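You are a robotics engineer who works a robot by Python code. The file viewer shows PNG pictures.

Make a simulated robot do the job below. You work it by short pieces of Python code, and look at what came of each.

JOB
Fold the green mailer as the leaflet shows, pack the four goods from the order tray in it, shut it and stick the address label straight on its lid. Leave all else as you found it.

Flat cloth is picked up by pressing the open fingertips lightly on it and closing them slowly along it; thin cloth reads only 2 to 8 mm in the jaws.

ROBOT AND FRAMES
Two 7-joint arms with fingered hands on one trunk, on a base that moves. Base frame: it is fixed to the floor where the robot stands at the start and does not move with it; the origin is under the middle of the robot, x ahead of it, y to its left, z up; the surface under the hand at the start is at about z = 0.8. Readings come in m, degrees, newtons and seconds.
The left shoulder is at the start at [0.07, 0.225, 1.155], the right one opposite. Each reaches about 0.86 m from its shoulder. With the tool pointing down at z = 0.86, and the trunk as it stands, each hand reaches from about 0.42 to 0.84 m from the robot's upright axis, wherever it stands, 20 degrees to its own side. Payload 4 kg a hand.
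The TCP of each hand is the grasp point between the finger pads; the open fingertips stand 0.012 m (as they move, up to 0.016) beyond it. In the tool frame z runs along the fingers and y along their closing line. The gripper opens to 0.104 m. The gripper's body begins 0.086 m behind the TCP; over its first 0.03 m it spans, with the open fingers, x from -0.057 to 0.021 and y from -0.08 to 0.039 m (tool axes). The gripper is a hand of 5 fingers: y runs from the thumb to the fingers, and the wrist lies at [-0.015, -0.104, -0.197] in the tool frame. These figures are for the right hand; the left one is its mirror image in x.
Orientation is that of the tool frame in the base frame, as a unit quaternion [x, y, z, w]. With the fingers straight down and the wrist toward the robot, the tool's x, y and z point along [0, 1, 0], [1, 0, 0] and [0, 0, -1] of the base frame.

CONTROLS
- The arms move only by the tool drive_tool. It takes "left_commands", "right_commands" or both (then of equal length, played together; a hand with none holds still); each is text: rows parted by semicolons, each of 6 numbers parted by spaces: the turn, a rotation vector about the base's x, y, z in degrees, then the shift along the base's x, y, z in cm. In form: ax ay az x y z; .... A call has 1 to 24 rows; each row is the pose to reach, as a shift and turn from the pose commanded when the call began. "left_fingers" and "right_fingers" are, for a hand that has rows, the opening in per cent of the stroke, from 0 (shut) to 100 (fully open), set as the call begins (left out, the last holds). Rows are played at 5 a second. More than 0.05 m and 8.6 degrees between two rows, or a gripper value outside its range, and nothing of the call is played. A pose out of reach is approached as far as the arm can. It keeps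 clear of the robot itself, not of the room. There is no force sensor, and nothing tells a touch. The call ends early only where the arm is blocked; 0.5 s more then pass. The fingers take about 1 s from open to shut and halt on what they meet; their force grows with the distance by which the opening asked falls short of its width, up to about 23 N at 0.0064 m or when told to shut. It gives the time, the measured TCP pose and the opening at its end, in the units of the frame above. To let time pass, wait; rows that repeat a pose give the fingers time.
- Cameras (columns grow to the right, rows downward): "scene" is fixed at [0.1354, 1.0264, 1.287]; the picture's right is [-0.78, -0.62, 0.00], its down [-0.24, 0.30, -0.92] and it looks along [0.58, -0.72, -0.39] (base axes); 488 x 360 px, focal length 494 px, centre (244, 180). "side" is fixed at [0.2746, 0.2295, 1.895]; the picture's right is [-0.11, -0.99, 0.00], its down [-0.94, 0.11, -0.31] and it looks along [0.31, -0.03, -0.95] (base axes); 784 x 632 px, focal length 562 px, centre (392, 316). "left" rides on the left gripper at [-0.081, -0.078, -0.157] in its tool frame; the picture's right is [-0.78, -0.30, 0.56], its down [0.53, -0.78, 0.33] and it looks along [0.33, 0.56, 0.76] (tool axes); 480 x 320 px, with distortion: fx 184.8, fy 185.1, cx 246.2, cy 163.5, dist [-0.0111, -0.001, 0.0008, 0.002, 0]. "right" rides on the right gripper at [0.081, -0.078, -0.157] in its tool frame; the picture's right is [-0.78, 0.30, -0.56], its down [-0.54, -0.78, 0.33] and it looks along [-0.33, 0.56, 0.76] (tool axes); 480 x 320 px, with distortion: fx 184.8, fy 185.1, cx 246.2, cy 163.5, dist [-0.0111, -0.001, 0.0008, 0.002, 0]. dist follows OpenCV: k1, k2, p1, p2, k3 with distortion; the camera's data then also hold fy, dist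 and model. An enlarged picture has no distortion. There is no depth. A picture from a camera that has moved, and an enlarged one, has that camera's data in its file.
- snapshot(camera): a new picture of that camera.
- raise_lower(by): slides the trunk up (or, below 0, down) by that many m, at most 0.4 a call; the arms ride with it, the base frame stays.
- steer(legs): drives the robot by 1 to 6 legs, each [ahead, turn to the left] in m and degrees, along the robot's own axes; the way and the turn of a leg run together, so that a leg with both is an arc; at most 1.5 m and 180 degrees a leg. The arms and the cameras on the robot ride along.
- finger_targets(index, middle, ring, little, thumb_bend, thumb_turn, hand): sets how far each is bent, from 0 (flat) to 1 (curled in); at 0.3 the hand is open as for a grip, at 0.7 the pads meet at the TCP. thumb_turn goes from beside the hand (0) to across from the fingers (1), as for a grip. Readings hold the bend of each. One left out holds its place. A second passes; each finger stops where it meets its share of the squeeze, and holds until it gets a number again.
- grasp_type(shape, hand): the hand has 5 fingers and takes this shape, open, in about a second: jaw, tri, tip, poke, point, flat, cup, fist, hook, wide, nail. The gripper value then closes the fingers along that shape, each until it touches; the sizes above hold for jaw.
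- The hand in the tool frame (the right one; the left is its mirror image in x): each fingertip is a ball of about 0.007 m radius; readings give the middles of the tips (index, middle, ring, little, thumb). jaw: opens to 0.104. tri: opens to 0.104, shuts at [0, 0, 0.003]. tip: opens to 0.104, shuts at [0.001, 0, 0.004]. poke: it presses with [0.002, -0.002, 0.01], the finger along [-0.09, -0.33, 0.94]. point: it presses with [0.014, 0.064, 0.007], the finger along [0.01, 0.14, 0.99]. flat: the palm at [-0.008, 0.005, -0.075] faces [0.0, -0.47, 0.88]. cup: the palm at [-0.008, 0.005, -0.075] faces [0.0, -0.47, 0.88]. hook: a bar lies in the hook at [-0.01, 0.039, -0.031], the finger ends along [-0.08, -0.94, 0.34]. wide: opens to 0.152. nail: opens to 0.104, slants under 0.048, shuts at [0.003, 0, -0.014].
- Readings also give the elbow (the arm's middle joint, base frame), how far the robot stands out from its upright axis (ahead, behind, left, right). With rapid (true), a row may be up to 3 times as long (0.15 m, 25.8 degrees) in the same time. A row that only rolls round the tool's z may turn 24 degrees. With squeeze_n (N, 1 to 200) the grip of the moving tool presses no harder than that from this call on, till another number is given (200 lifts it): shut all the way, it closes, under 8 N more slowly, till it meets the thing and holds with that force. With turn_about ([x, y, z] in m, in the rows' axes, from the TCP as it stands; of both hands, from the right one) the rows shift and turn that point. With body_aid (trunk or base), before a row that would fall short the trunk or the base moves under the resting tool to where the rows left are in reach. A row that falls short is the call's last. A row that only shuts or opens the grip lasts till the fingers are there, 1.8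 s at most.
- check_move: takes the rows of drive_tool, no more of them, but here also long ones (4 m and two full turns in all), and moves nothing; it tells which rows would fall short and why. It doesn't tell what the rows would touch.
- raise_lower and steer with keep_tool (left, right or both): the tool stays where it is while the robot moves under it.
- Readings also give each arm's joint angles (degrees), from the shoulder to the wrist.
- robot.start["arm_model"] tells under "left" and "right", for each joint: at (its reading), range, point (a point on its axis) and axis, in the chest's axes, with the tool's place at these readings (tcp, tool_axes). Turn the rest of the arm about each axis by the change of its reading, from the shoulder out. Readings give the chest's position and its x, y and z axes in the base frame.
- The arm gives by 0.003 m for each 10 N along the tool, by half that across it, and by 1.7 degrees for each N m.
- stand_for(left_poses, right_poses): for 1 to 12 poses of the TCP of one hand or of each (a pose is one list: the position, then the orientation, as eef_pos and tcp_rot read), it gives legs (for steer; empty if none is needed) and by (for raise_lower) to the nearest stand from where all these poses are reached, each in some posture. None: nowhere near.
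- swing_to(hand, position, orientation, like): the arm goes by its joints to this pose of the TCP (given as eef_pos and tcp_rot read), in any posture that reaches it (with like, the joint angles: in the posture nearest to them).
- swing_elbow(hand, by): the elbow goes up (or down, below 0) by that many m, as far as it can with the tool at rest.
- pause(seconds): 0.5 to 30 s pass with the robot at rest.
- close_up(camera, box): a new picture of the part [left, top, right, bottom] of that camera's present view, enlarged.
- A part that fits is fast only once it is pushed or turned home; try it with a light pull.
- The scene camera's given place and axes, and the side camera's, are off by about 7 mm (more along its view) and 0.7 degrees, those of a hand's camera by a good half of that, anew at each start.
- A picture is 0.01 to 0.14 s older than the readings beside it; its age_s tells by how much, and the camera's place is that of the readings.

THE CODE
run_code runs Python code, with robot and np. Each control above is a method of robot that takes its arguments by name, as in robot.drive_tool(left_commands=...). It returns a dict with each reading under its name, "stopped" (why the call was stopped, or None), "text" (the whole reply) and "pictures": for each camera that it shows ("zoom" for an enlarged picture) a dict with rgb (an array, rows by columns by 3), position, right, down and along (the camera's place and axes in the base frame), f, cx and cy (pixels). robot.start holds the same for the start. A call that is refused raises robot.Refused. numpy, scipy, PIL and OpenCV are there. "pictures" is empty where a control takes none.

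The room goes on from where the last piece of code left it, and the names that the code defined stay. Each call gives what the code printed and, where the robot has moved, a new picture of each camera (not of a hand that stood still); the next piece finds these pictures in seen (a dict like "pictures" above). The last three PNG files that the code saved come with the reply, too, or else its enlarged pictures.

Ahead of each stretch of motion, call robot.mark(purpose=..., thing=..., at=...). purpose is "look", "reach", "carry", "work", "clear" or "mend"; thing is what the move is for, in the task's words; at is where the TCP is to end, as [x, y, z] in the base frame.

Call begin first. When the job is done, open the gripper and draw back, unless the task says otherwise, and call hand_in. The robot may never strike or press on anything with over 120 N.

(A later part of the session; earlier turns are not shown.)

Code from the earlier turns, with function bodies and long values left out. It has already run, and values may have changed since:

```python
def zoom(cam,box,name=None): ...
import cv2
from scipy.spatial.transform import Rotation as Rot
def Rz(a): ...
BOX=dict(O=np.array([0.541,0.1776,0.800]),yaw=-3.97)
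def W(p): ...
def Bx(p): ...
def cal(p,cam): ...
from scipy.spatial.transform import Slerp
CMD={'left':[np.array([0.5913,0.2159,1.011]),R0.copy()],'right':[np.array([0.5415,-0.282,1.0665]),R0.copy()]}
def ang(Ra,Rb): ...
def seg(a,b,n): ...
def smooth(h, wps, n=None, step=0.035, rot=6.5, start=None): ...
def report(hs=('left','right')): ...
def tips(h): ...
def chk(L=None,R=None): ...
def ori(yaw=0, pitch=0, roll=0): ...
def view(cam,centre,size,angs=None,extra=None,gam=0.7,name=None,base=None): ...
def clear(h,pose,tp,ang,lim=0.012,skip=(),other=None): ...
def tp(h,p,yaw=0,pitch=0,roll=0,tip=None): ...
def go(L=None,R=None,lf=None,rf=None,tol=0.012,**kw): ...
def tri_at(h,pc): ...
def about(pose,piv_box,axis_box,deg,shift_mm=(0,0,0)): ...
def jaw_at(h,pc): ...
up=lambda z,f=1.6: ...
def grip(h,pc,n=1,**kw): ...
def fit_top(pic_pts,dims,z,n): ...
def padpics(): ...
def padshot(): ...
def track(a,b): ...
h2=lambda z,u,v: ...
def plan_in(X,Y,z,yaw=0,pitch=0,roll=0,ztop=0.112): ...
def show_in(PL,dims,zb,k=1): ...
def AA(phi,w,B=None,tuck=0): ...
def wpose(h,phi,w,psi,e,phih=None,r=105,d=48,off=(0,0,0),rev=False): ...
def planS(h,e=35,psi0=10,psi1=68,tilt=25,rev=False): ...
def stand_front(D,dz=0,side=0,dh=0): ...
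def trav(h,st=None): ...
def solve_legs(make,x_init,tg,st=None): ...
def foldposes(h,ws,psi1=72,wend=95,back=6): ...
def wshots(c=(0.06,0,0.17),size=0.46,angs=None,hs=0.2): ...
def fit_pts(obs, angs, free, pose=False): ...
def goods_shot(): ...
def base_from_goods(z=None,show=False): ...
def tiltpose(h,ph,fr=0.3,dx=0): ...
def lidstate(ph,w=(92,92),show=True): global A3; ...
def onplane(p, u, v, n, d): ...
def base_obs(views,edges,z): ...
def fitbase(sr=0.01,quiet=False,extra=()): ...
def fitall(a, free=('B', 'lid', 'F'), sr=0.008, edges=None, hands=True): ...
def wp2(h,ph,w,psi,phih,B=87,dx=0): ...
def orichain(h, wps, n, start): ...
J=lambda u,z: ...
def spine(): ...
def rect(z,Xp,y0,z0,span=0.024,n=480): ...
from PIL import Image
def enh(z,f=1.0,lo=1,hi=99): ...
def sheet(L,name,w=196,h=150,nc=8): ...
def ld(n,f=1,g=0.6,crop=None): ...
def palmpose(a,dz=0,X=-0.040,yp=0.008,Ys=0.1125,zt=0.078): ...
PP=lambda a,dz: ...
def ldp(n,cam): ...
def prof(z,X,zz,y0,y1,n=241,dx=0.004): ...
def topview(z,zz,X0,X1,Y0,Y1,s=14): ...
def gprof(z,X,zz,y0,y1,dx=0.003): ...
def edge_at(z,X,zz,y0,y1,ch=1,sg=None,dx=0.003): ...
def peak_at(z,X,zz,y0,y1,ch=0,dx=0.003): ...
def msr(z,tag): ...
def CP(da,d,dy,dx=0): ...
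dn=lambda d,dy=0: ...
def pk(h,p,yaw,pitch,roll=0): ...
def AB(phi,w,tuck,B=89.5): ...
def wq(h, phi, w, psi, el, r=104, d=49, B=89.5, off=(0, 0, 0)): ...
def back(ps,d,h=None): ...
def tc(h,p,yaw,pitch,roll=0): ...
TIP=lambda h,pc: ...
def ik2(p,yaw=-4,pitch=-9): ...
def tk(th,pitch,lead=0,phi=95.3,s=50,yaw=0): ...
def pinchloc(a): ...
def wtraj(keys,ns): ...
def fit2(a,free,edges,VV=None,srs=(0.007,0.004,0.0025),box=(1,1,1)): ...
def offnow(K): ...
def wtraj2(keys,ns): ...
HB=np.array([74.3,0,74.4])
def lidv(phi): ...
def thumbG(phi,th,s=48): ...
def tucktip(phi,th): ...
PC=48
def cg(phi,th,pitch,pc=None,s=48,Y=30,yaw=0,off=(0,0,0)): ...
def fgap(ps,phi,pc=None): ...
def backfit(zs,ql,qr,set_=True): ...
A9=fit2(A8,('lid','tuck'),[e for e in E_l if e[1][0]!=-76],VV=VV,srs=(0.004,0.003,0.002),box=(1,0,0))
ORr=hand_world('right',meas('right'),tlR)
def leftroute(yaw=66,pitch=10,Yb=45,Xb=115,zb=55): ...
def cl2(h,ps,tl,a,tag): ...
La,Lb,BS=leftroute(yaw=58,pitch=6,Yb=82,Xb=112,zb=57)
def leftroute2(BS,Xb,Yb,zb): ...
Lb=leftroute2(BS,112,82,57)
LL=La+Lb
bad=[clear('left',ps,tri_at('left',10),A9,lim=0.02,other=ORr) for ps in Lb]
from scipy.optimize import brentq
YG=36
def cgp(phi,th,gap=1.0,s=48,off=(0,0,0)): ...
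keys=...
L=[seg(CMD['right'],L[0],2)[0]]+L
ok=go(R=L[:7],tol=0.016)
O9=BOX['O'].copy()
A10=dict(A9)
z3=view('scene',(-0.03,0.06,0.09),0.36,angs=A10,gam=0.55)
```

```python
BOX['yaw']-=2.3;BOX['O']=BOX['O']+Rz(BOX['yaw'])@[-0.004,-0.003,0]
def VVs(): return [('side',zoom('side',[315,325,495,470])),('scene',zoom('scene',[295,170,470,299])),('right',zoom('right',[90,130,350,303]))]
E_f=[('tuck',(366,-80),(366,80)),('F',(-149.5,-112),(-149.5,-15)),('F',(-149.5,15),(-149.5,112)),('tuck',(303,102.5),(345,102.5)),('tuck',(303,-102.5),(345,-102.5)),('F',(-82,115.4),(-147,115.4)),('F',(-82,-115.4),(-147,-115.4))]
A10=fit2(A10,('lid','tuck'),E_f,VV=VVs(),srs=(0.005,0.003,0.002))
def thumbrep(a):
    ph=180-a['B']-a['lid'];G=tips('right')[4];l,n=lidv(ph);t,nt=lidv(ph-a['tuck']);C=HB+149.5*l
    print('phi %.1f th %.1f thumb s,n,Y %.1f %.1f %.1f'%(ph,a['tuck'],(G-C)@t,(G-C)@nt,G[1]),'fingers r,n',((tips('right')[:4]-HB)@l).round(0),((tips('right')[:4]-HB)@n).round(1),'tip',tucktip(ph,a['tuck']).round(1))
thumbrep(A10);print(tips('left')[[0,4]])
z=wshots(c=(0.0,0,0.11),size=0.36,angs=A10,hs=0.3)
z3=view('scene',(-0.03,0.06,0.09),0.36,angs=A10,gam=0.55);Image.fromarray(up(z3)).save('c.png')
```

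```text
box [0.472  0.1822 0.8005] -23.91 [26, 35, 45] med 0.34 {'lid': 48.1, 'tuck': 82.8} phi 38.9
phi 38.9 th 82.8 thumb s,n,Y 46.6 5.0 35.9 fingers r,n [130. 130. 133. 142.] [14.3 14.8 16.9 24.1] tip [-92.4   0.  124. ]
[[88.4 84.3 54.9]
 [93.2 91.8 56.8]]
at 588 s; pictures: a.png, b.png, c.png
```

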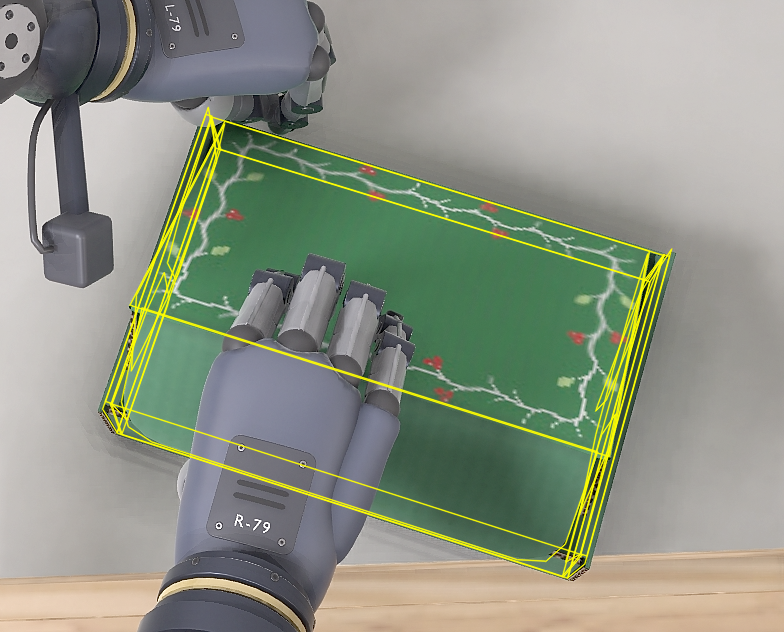

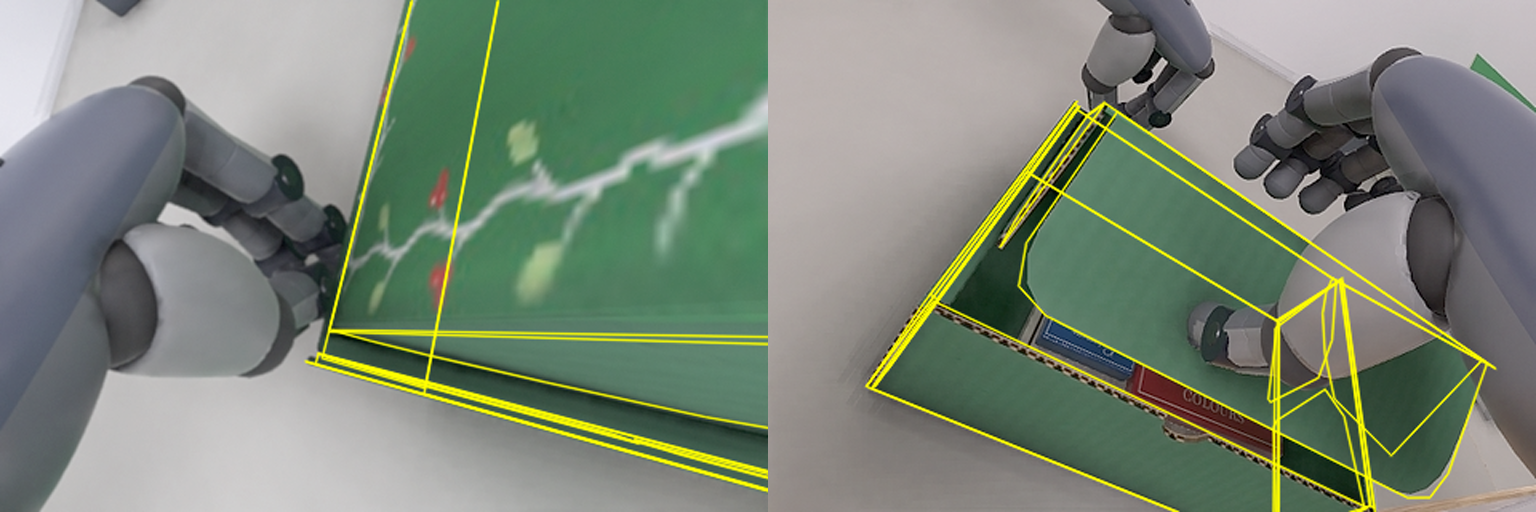

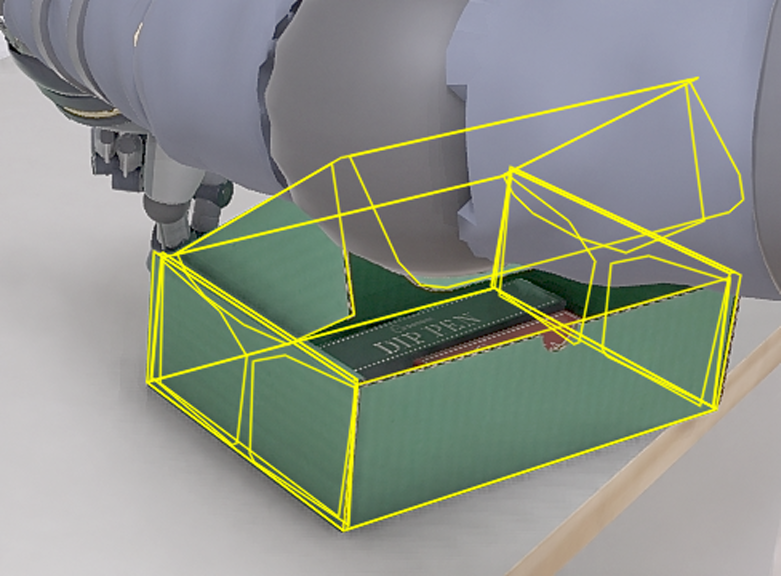

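```python
def cgq(phi,th,gap=0.0,s=47,nn=5.0,off=(0,0,0)):
    o=np.array(off,float)+(nn-9.5)*lidv(phi-th)[1]
    pt=brentq(lambda p:fgap(cg(phi,th,p,s=s,Y=YG,off=o),phi)[1][:2].mean()-gap,-20,70,xtol=0.05)
    return cg(phi,th,pt,s=s,Y=YG,off=o+[0,0,-2]),pt
keys=[(38,90,3,(0.5,0,0)),(36.5,97,2,(1,0,0)),(34.5,103,1.5,(1.5,0,0)),(32,106.5,1,(2,0,0))]
L=[]
for phi,th,gap,off in keys:
    ps,pt=cgq(phi,th,gap,off=off);L.append(ps);print(phi,th,round(pt,1),(Bx(ps[0])*1e3).round(0))
print(ang(CMD['right'][1],L[0][1]),(Bx(CMD['right'][0])*1e3).round(0))
robot.mark(purpose='work',thing='tuck flap of the lid',at=list(map(float,L[-1][0])))
ok=go(R=L,tol=0.016)
report()
A11=dict(A10);A11.update(lid=55,tuck=104)
A11=fit2(A11,('lid','tuck'),E_f,VV=VVs(),srs=(0.005,0.003,0.002));thumbrep(A11)
z=wshots(c=(0.0,0,0.11),size=0.36,angs=A11,hs=0.3)
z3=view('scene',(-0.06,0.06,0.085),0.2,angs=A11,gam=0.55);z4=view('scene',(-0.06,0.06,0.085),0.2,gam=0.55);Image.fromarray(np.hstack([up(z3),up(z4)])).save('c.png')
```

```text
38 90 29.9 [-49.  36. 149.]
36.5 97 29.2 [-45.  36. 141.]
34.5 103 29.0 [-42.  36. 133.]
32 106.5 29.4 [-40.  36. 126.]
5.267929400807235 [-48.  37. 155.]
left tcp(box) [92.9 91.2 58.5] err mm [-1.   1.7  1.5] deg [-0.2  0.2  0.1] w 0.0 q [ 78  12 -88  41 117 -50 -54] el [0.33 0.54 1.09]
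right tcp(box) [-43.   35.5 127.2] err mm [-2.6  0.6  1.1] deg [0.  0.4 0. ] w 0.0502 q [  70   13  -90  108    4 -107   96] el [ 0.22 -0.01  1.04]
t 589.3 chest z 1.1599
box [0.4727 0.1824 0.8005] -23.57 [42, 34, 43] med 0.34 {'lid': 53.6, 'tuck': 102.5} phi 33.4
phi 33.4 th 102.5 thumb s,n,Y 51.9 1.8 35.1 fingers r,n [108. 109. 113. 122.] [ 6.4  6.4  8.1 15.1] tip [-77.2   0.   95.1]
at 589 s; pictures: scene, right, side, a.png, b.png, c.png
```

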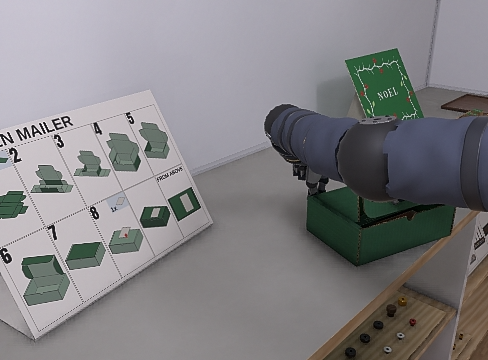

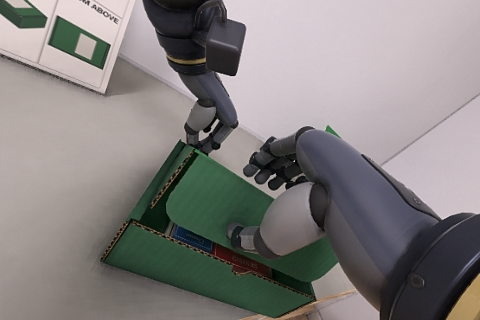

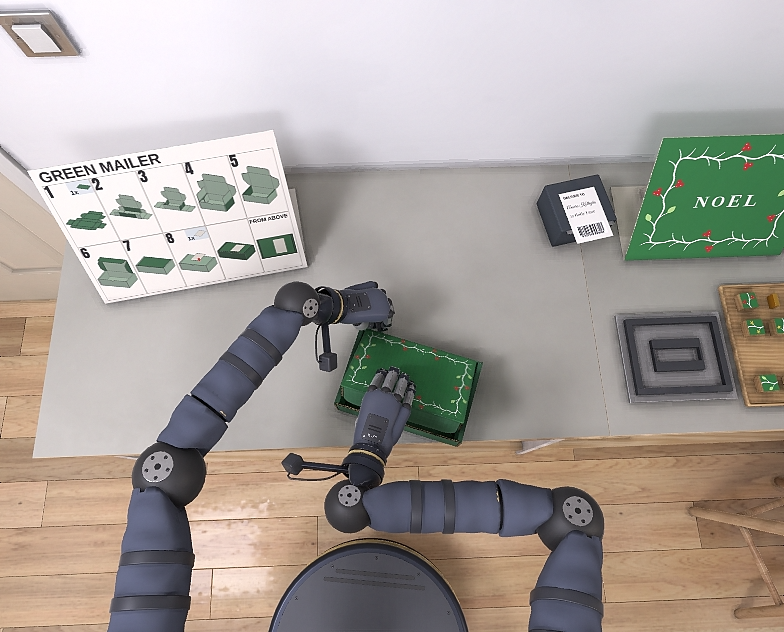

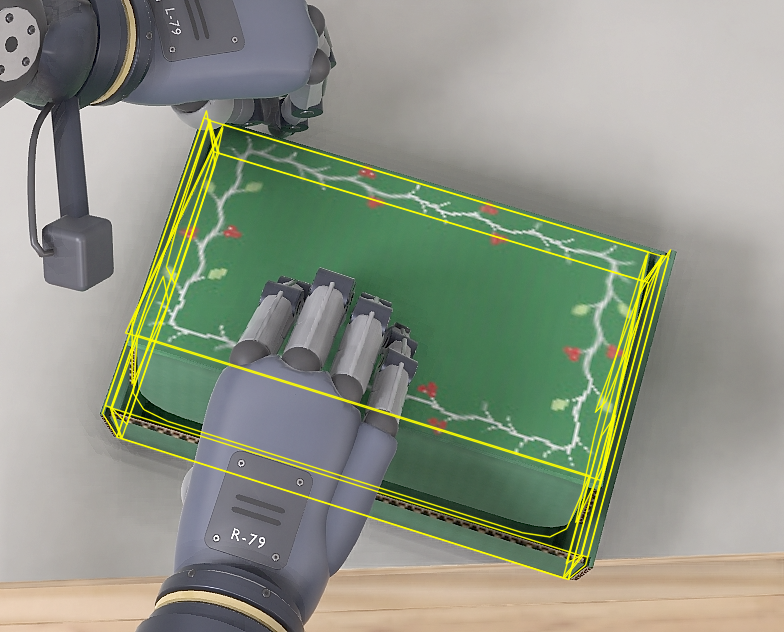

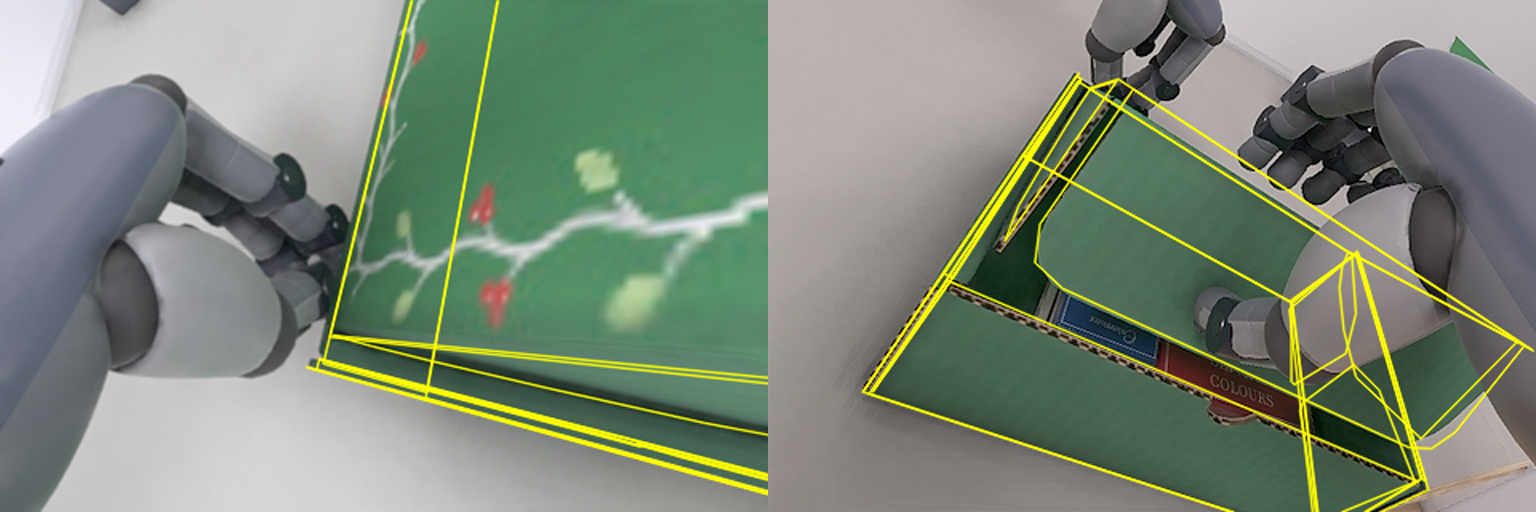

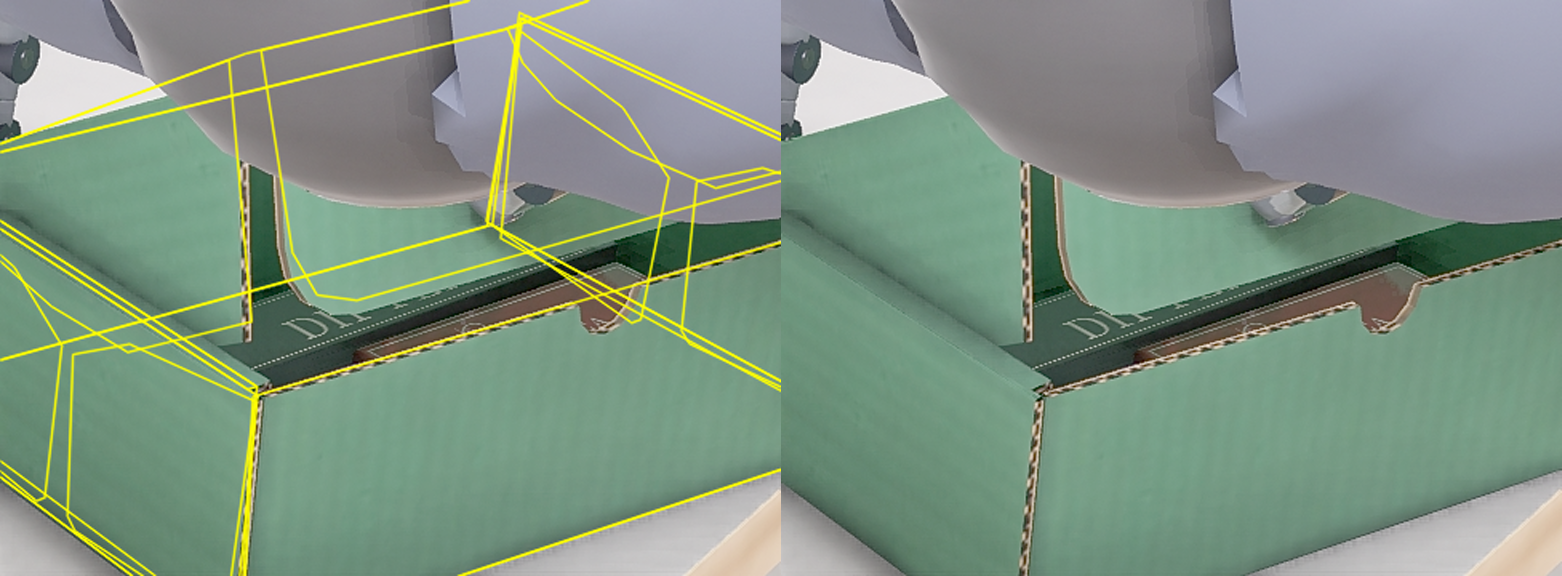

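```python
A11.update(lid=55.8,tuck=105.5)
A11=fit2(A11,('lid','tuck'),[e for e in E_f if e[0]=='tuck']+[('wL',(292,107.3),(270.6,171))],VV=[('side',zoom('side',[330,380,400,436])),('side',zoom('side',[405,405,475,461])),('scene',zoom('scene',[345,195,425,254])),('right',zoom('right',[120,170,240,250]))],srs=(0.003,0.002),box=(0,0,0));thumbrep(A11)
z1=view('side',(-0.076,0.085,0.08),0.09,angs=A11);z2=view('side',(-0.076,-0.07,0.08),0.11,angs=A11)
Image.fromarray(np.hstack([z1['im'],z2['im']])).save('a.png')
z3=view('scene',(-0.06,0.06,0.085),0.2,angs=A11,gam=0.55);z4=view('right',(-0.07,0.07,0.085),0.16,angs=A11,gam=0.55);Image.fromarray(np.hstack([up(z3)[:512],up(z4)])).save('c.png')
```

```text
box [0.4727 0.1824 0.8005] -23.57 [10, 7, 10, 1] med 0.87 {'lid': 56.6, 'tuck': 104.4} phi 30.4
phi 30.4 th 104.4 thumb s,n,Y 44.0 4.0 35.1 fingers r,n [108. 109. 112. 121.] [12.1 12.2 14.  21.5] tip [-76.1   0.   86.4]
at 589 s; pictures: a.png, c.png
```

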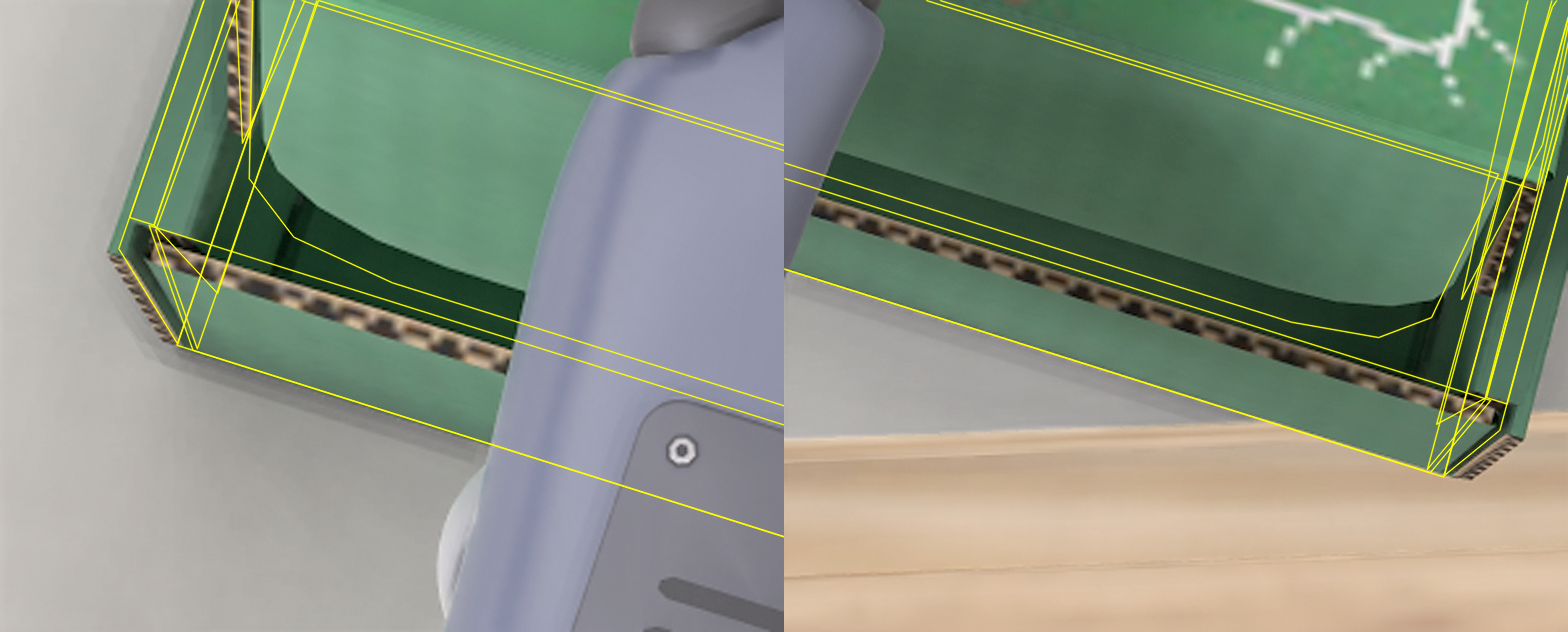

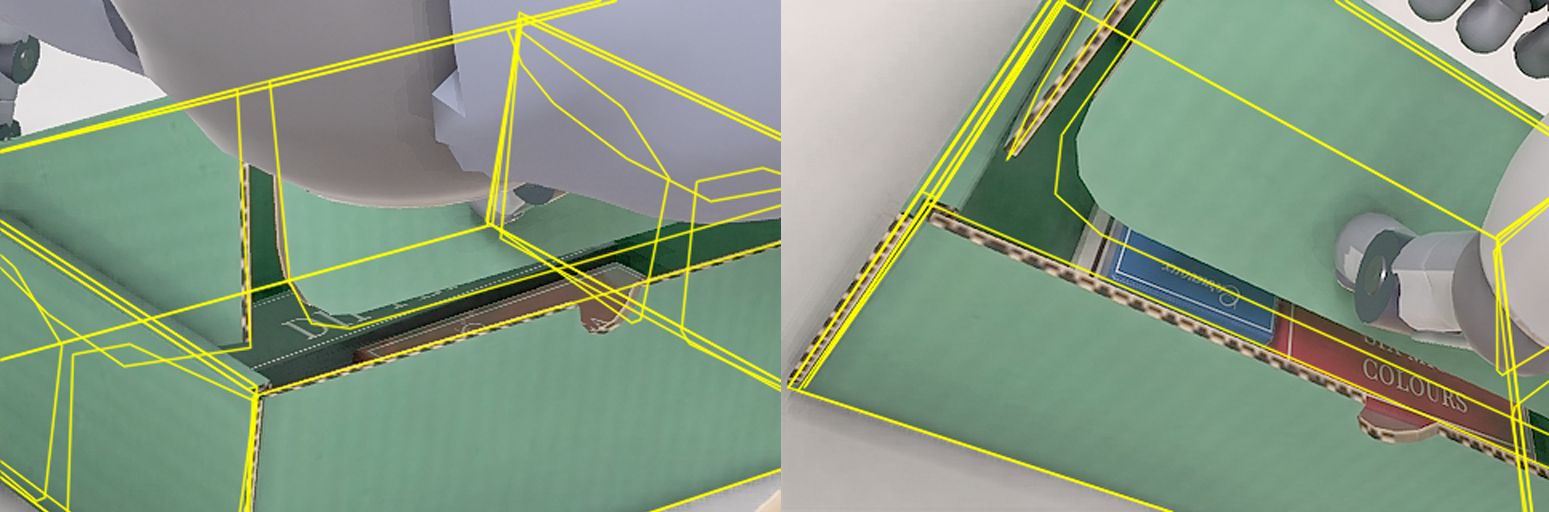

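```python
L=[about(CMD['right'],HB/1e3,(0,-1,0),d,(x,0,0)) for d,x in ((2.5,0.3),(5,0.5),(7.2,0.5),(9,0.3))]
print([(Bx(p[0])*1e3).round(0).tolist() for p in L])
robot.mark(purpose='work',thing='tuck flap of the lid',at=list(map(float,L[-1][0])))
ok=go(R=L,tol=0.012)
report();print(tips('right'))
A12=dict(A11);A12.update(lid=64.5,tuck=107)
z1=view('side',(-0.076,0.085,0.08),0.09);z2=view('side',(-0.076,-0.07,0.08),0.11)
Image.fromarray(np.hstack([z1['im'],z2['im']])).save('a.png')
z3=view('scene',(-0.06,0.03,0.085),0.26,gam=0.55);z4=view('right',(-0.07,0.05,0.085),0.22,angs=A12,gam=0.55);Image.fromarray(np.hstack([up(z3)[:512],up(z4)])).save('c.png')
```

```text
[[-43.0, 36.0, 121.0], [-44.0, 36.0, 116.0], [-46.0, 36.0, 111.0], [-47.0, 36.0, 107.0]]
left tcp(box) [92.9 90.2 58.4] err mm [-1.   1.7  1.4] deg [-0.1  0.3  0.1] w 0.0 q [ 78  12 -88  41 117 -50 -54] el [0.33 0.54 1.09]
right tcp(box) [-47.9  35.7 111.6] err mm [-0.8  0.2  4.2] deg [0.2 0.2 0.3] w 0.05 q [  68   12  -97  107   -7 -108  100] el [ 0.21 -0.    1.03]
t 590.6 chest z 1.1599
[[-19.5  41.9 128.5]
 [-20.2  24.9 128.8]
 [-22.5   7.3 131.6]
 [-27.8  -6.2 141.8]
 [-71.9  35.3  89.1]]
at 591 s; pictures: scene, right, side, a.png, c.png
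```

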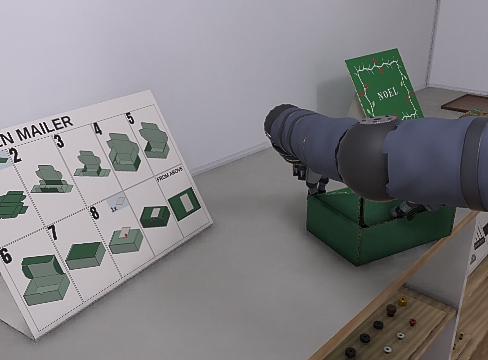

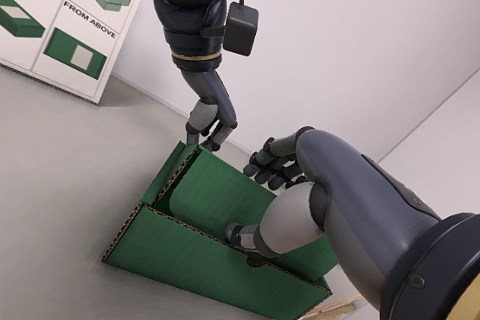

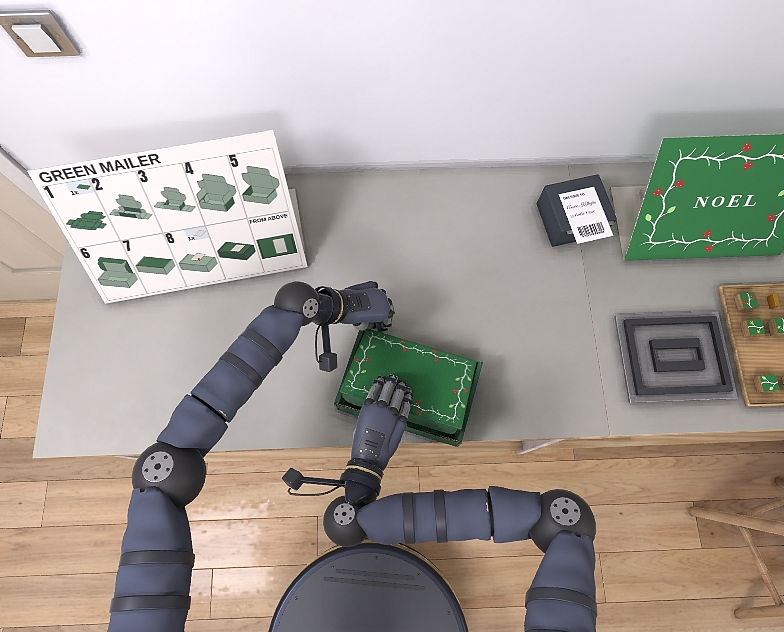

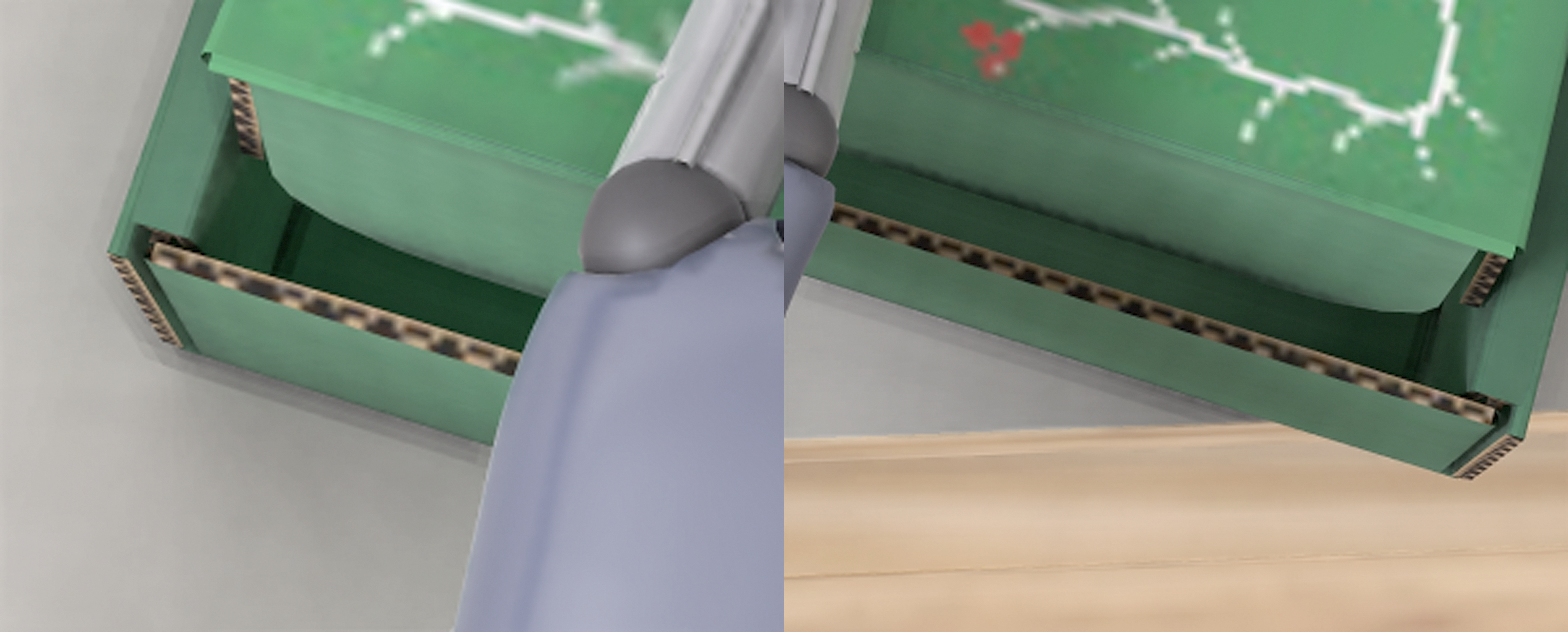

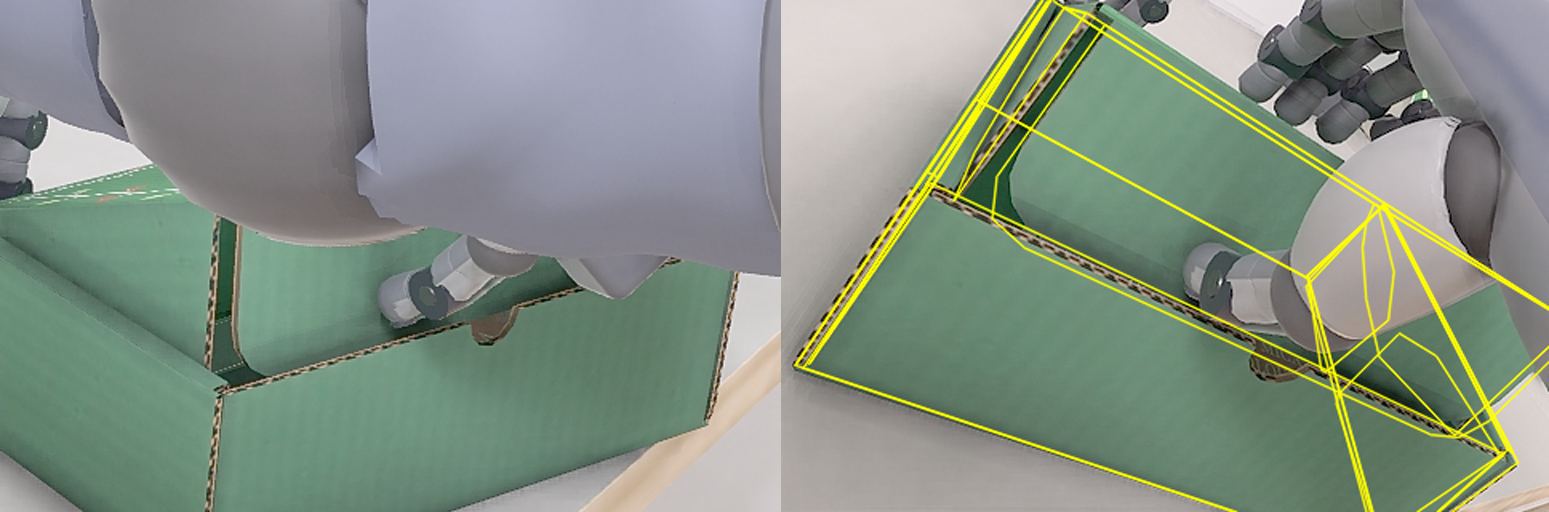

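```python
def fpose(phi,r,pitch,nf=10.0,dz=-3.0,Y=None):
    l,n=lidv(phi);F=HB+r*l+nf*n+[0,(YG-2.5) if Y is None else Y,dz]
    return tp('right',F/1e3,0,pitch,0,tip=jaw_at('right',PC)[:2].mean(0))
Fm=tips('right')[:2].mean(0);print('now',Fm,'implied phi',np.degrees(np.arctan2(Fm[2]-HB[2],HB[0]-Fm[0])-np.arcsin(10/np.hypot(Fm[2]-HB[2],HB[0]-Fm[0]))))
keys=[(22.5,112,35.5),(20.5,113,29),(17.5,113,22),(13.5,113,15),(9,113,9),(5,113,5)]
L=[fpose(*k) for k in keys]
for k,ps in zip(keys,L):
    a=dict(A12);a.update(lid=87-k[0],tuck=90+k[0]*0.62)
    print(k,(Bx(ps[0]+ps[1]@jaw_at('right',PC)[4])*1e3).round(0),clear('right',(ps[0]+[0,0,0.003],ps[1]),jaw_at('right',PC),a,lim=0.01))
print(ang(CMD['right'][1],L[0][1]))
robot.mark(purpose='work',thing='lid of the mailer',at=list(map(float,L[-1][0])))
ok=go(R=L,tol=0.014)
report();print(tips('right'))
z=view('side',(0,0,0.08),0.36,name='a.png')
z3=view('scene',(-0.03,0.03,0.07),0.3,gam=0.55);z4=view('right',(-0.05,0.05,0.075),0.26,gam=0.55);Image.fromarray(np.hstack([up(z3)[:512],up(z4)])).save('c.png')
```

```text
now [-19.85  33.4  128.65] implied phi 24.67054989407088
(22.5, 112, 35.5) [-79.  36.  87.] tuck/t4:-2 lid/t1:0 lid/t0:0 lid/t2:3 F/t4:8
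(20.5, 113, 29) [-85.  36.  90.] lid/t1:0 lid/t0:0 lid/t2:3 tuck/t4:5
(17.5, 113, 22) [-91.  36.  92.] lid/t1:0 lid/t0:0 lid/t2:4 tuck/t4:10
(13.5, 113, 15) [-96.  36.  92.] lid/t1:-0 lid/t0:0 lid/t2:4
(9, 113, 9) [-100.   36.   90.] lid/t1:-0 lid/t0:0 lid/t2:4
(5, 113, 5) [-102.   36.   87.] lid/t1:-0 lid/t0:0 lid/t2:4
2.957203236604581
left tcp(box) [93.1 90.3 57.7] err mm [-0.8  1.7  0.7] deg [-0.2  0.2  0.2] w 0.0 q [ 78  12 -88  41 117 -50 -54] el [0.34 0.53 1.1 ]
right tcp(box) [-69.4  36.4  95.8] err mm [0.3 0.3 3.6] deg [-0.2 -0.3 -0. ] w 0.0495 q [  66   14  -78  104   25 -104   89] el [ 0.21 -0.01  1.03]
t 592.3 chest z 1.1615
[[ -36.5   42.7   94.6]
 [ -38.7   25.5   94.4]
 [ -37.2    8.1   98.9]
 [ -36.2   -5.4  110.4]
 [-101.8   36.    90. ]]
at 592 s; pictures: scene, right, side, a.png, c.png
```

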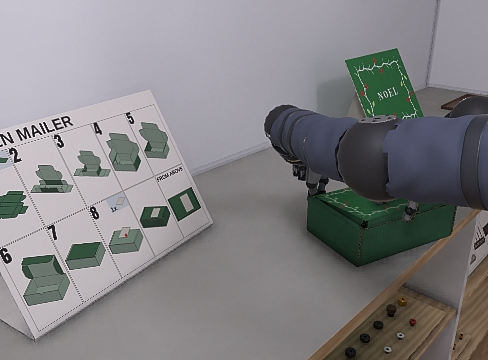

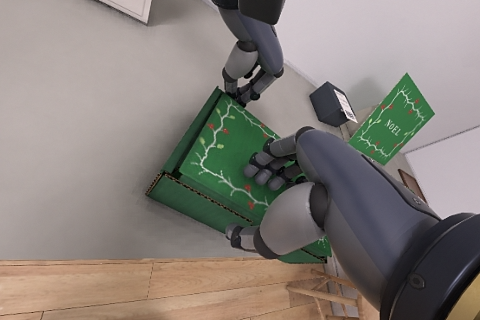

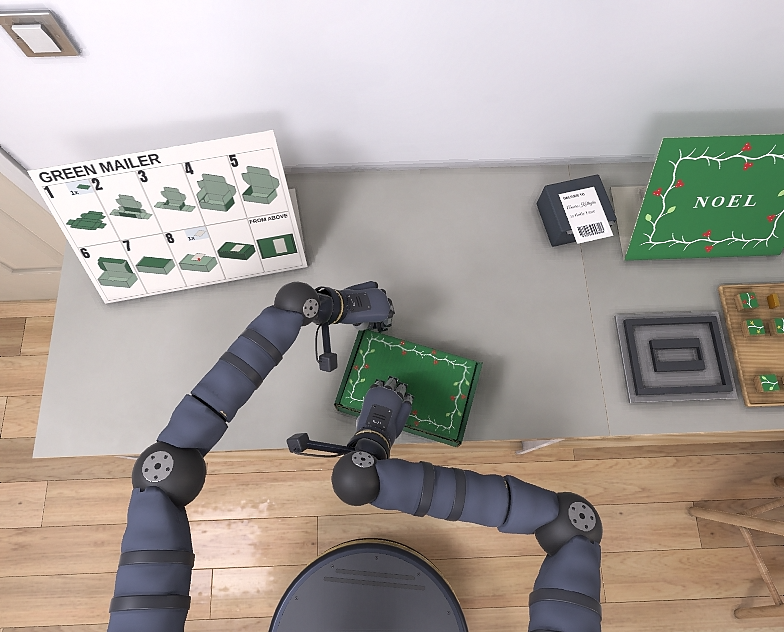

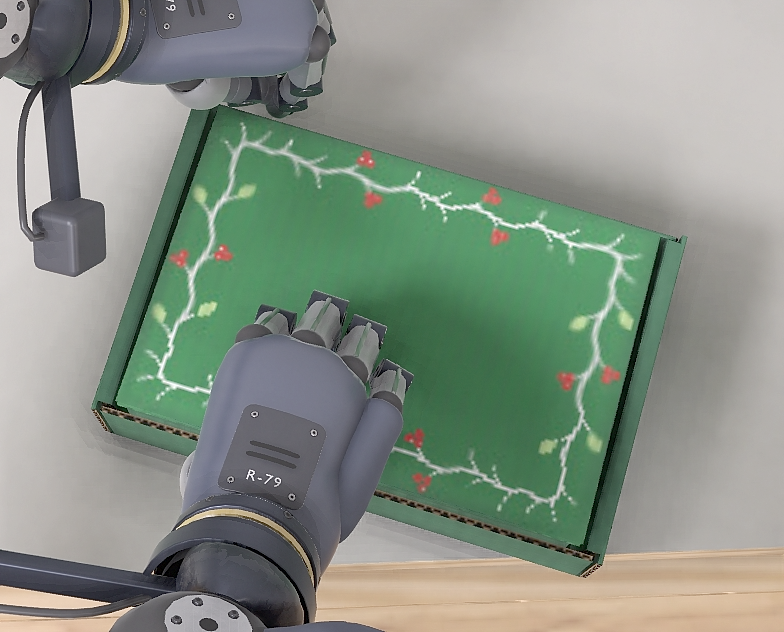

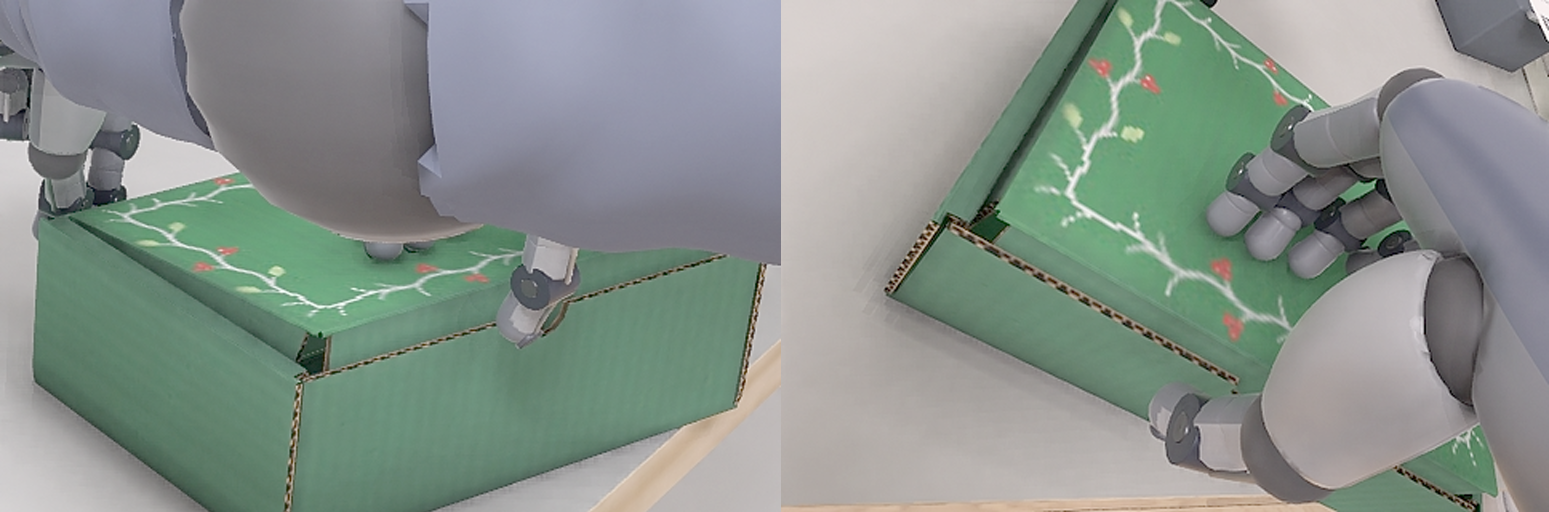

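```python
L=[fpose(*k) for k in [(2.5,113,3.5),(0.6,113,2.5),(-0.8,113,2)]]
ok=go(R=L,tol=0.016)
report();print(tips('right'))
z=view('side',(0,0,0.08),0.36,name='a.png')
z3=view('scene',(-0.04,0.06,0.07),0.22,gam=0.55);z4=view('right',(-0.06,0.07,0.075),0.18,gam=0.55);Image.fromarray(np.hstack([up(z3)[:512],up(z4)])).save('c.png')
```

```text
left tcp(box) [93.1 90.4 57.6] err mm [-0.7  1.8  0.6] deg [-0.2  0.2  0.2] w 0.0 q [ 78  12 -88  41 117 -50 -54] el [0.34 0.53 1.1 ]
right tcp(box) [-71.5  35.8  84.5] err mm [-0.6  0.1  2. ] deg [0.  0.1 0.1] w 0.049 q [  65   14  -77  103   27 -102   88] el [ 0.21 -0.01  1.03]
t 593.4 chest z 1.1615
[[ -38.7   42.2   81.4]
 [ -40.9   25.    81.3]
 [ -39.1    7.6   85.7]
 [ -37.4   -5.9   97.1]
 [-104.2   35.4   80.6]]
at 593 s; pictures: scene, right, side, a.png, c.png
```

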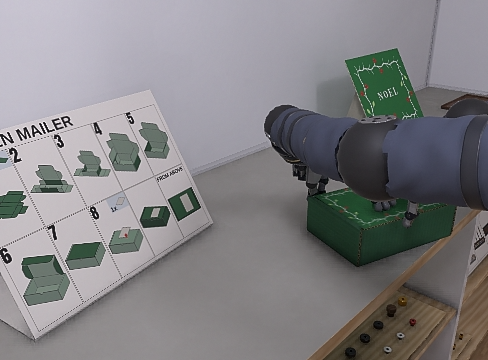

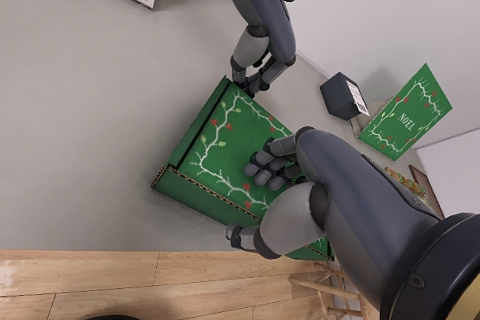

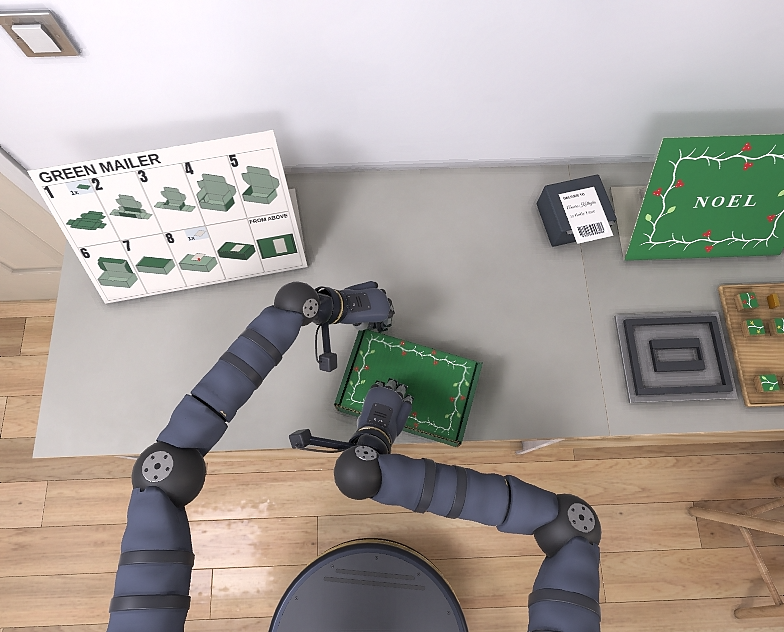

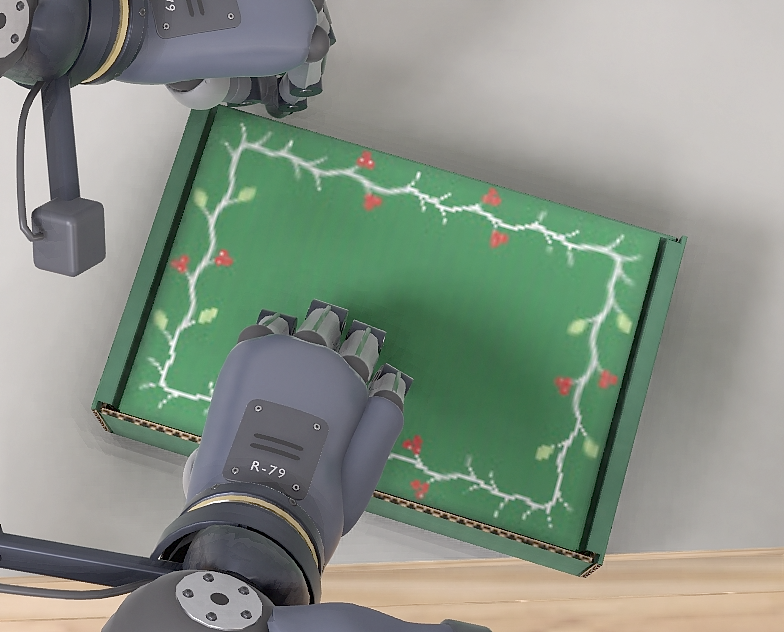

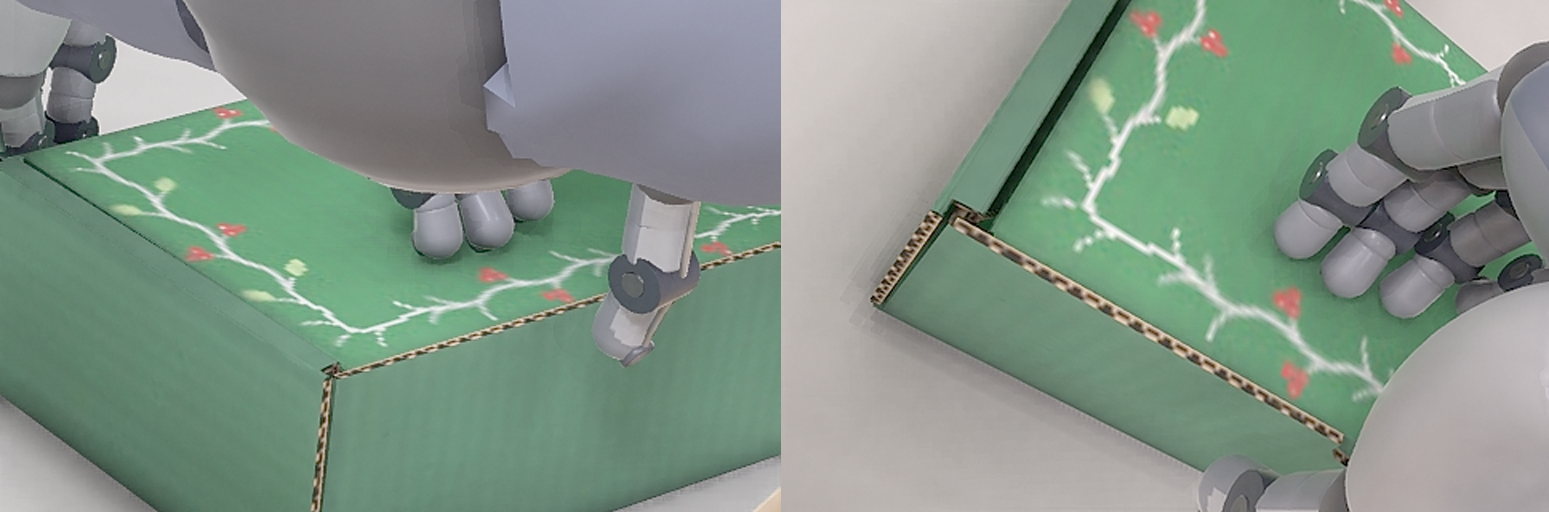

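```python
zS=cal(zoom('side',[525,165,645,262]),'side');zC=cal(zoom('scene',[295,105,385,171]),'scene');zR=cal(zoom('right',[310,62,390,130]),'right')
Image.fromarray(np.asarray(zS['rgb']).astype(np.uint8)).save('a.png')
g=lambda z,gam=0.7:cv2.resize(np.clip((np.asarray(z['rgb'])/255.)**gam*255,0,255).astype(np.uint8),None,fx=1.6,fy=1.6,interpolation=cv2.INTER_CUBIC)
a_,b_=g(zC),g(zR);h_=min(len(a_),len(b_));Image.fromarray(np.hstack([a_[:h_],b_[:h_]])).save('b.png')
zl=zoom('side',[170,205,310,290]);Image.fromarray(np.asarray(zl['rgb']).astype(np.uint8)).save('c.png')
print(zS['rgb'].shape,zC['rgb'].shape,zR['rgb'].shape)
```

```text
(632, 784, 3) (360, 488, 3) (320, 480, 3)
at 593 s; pictures: a.png, b.png, c.png
```

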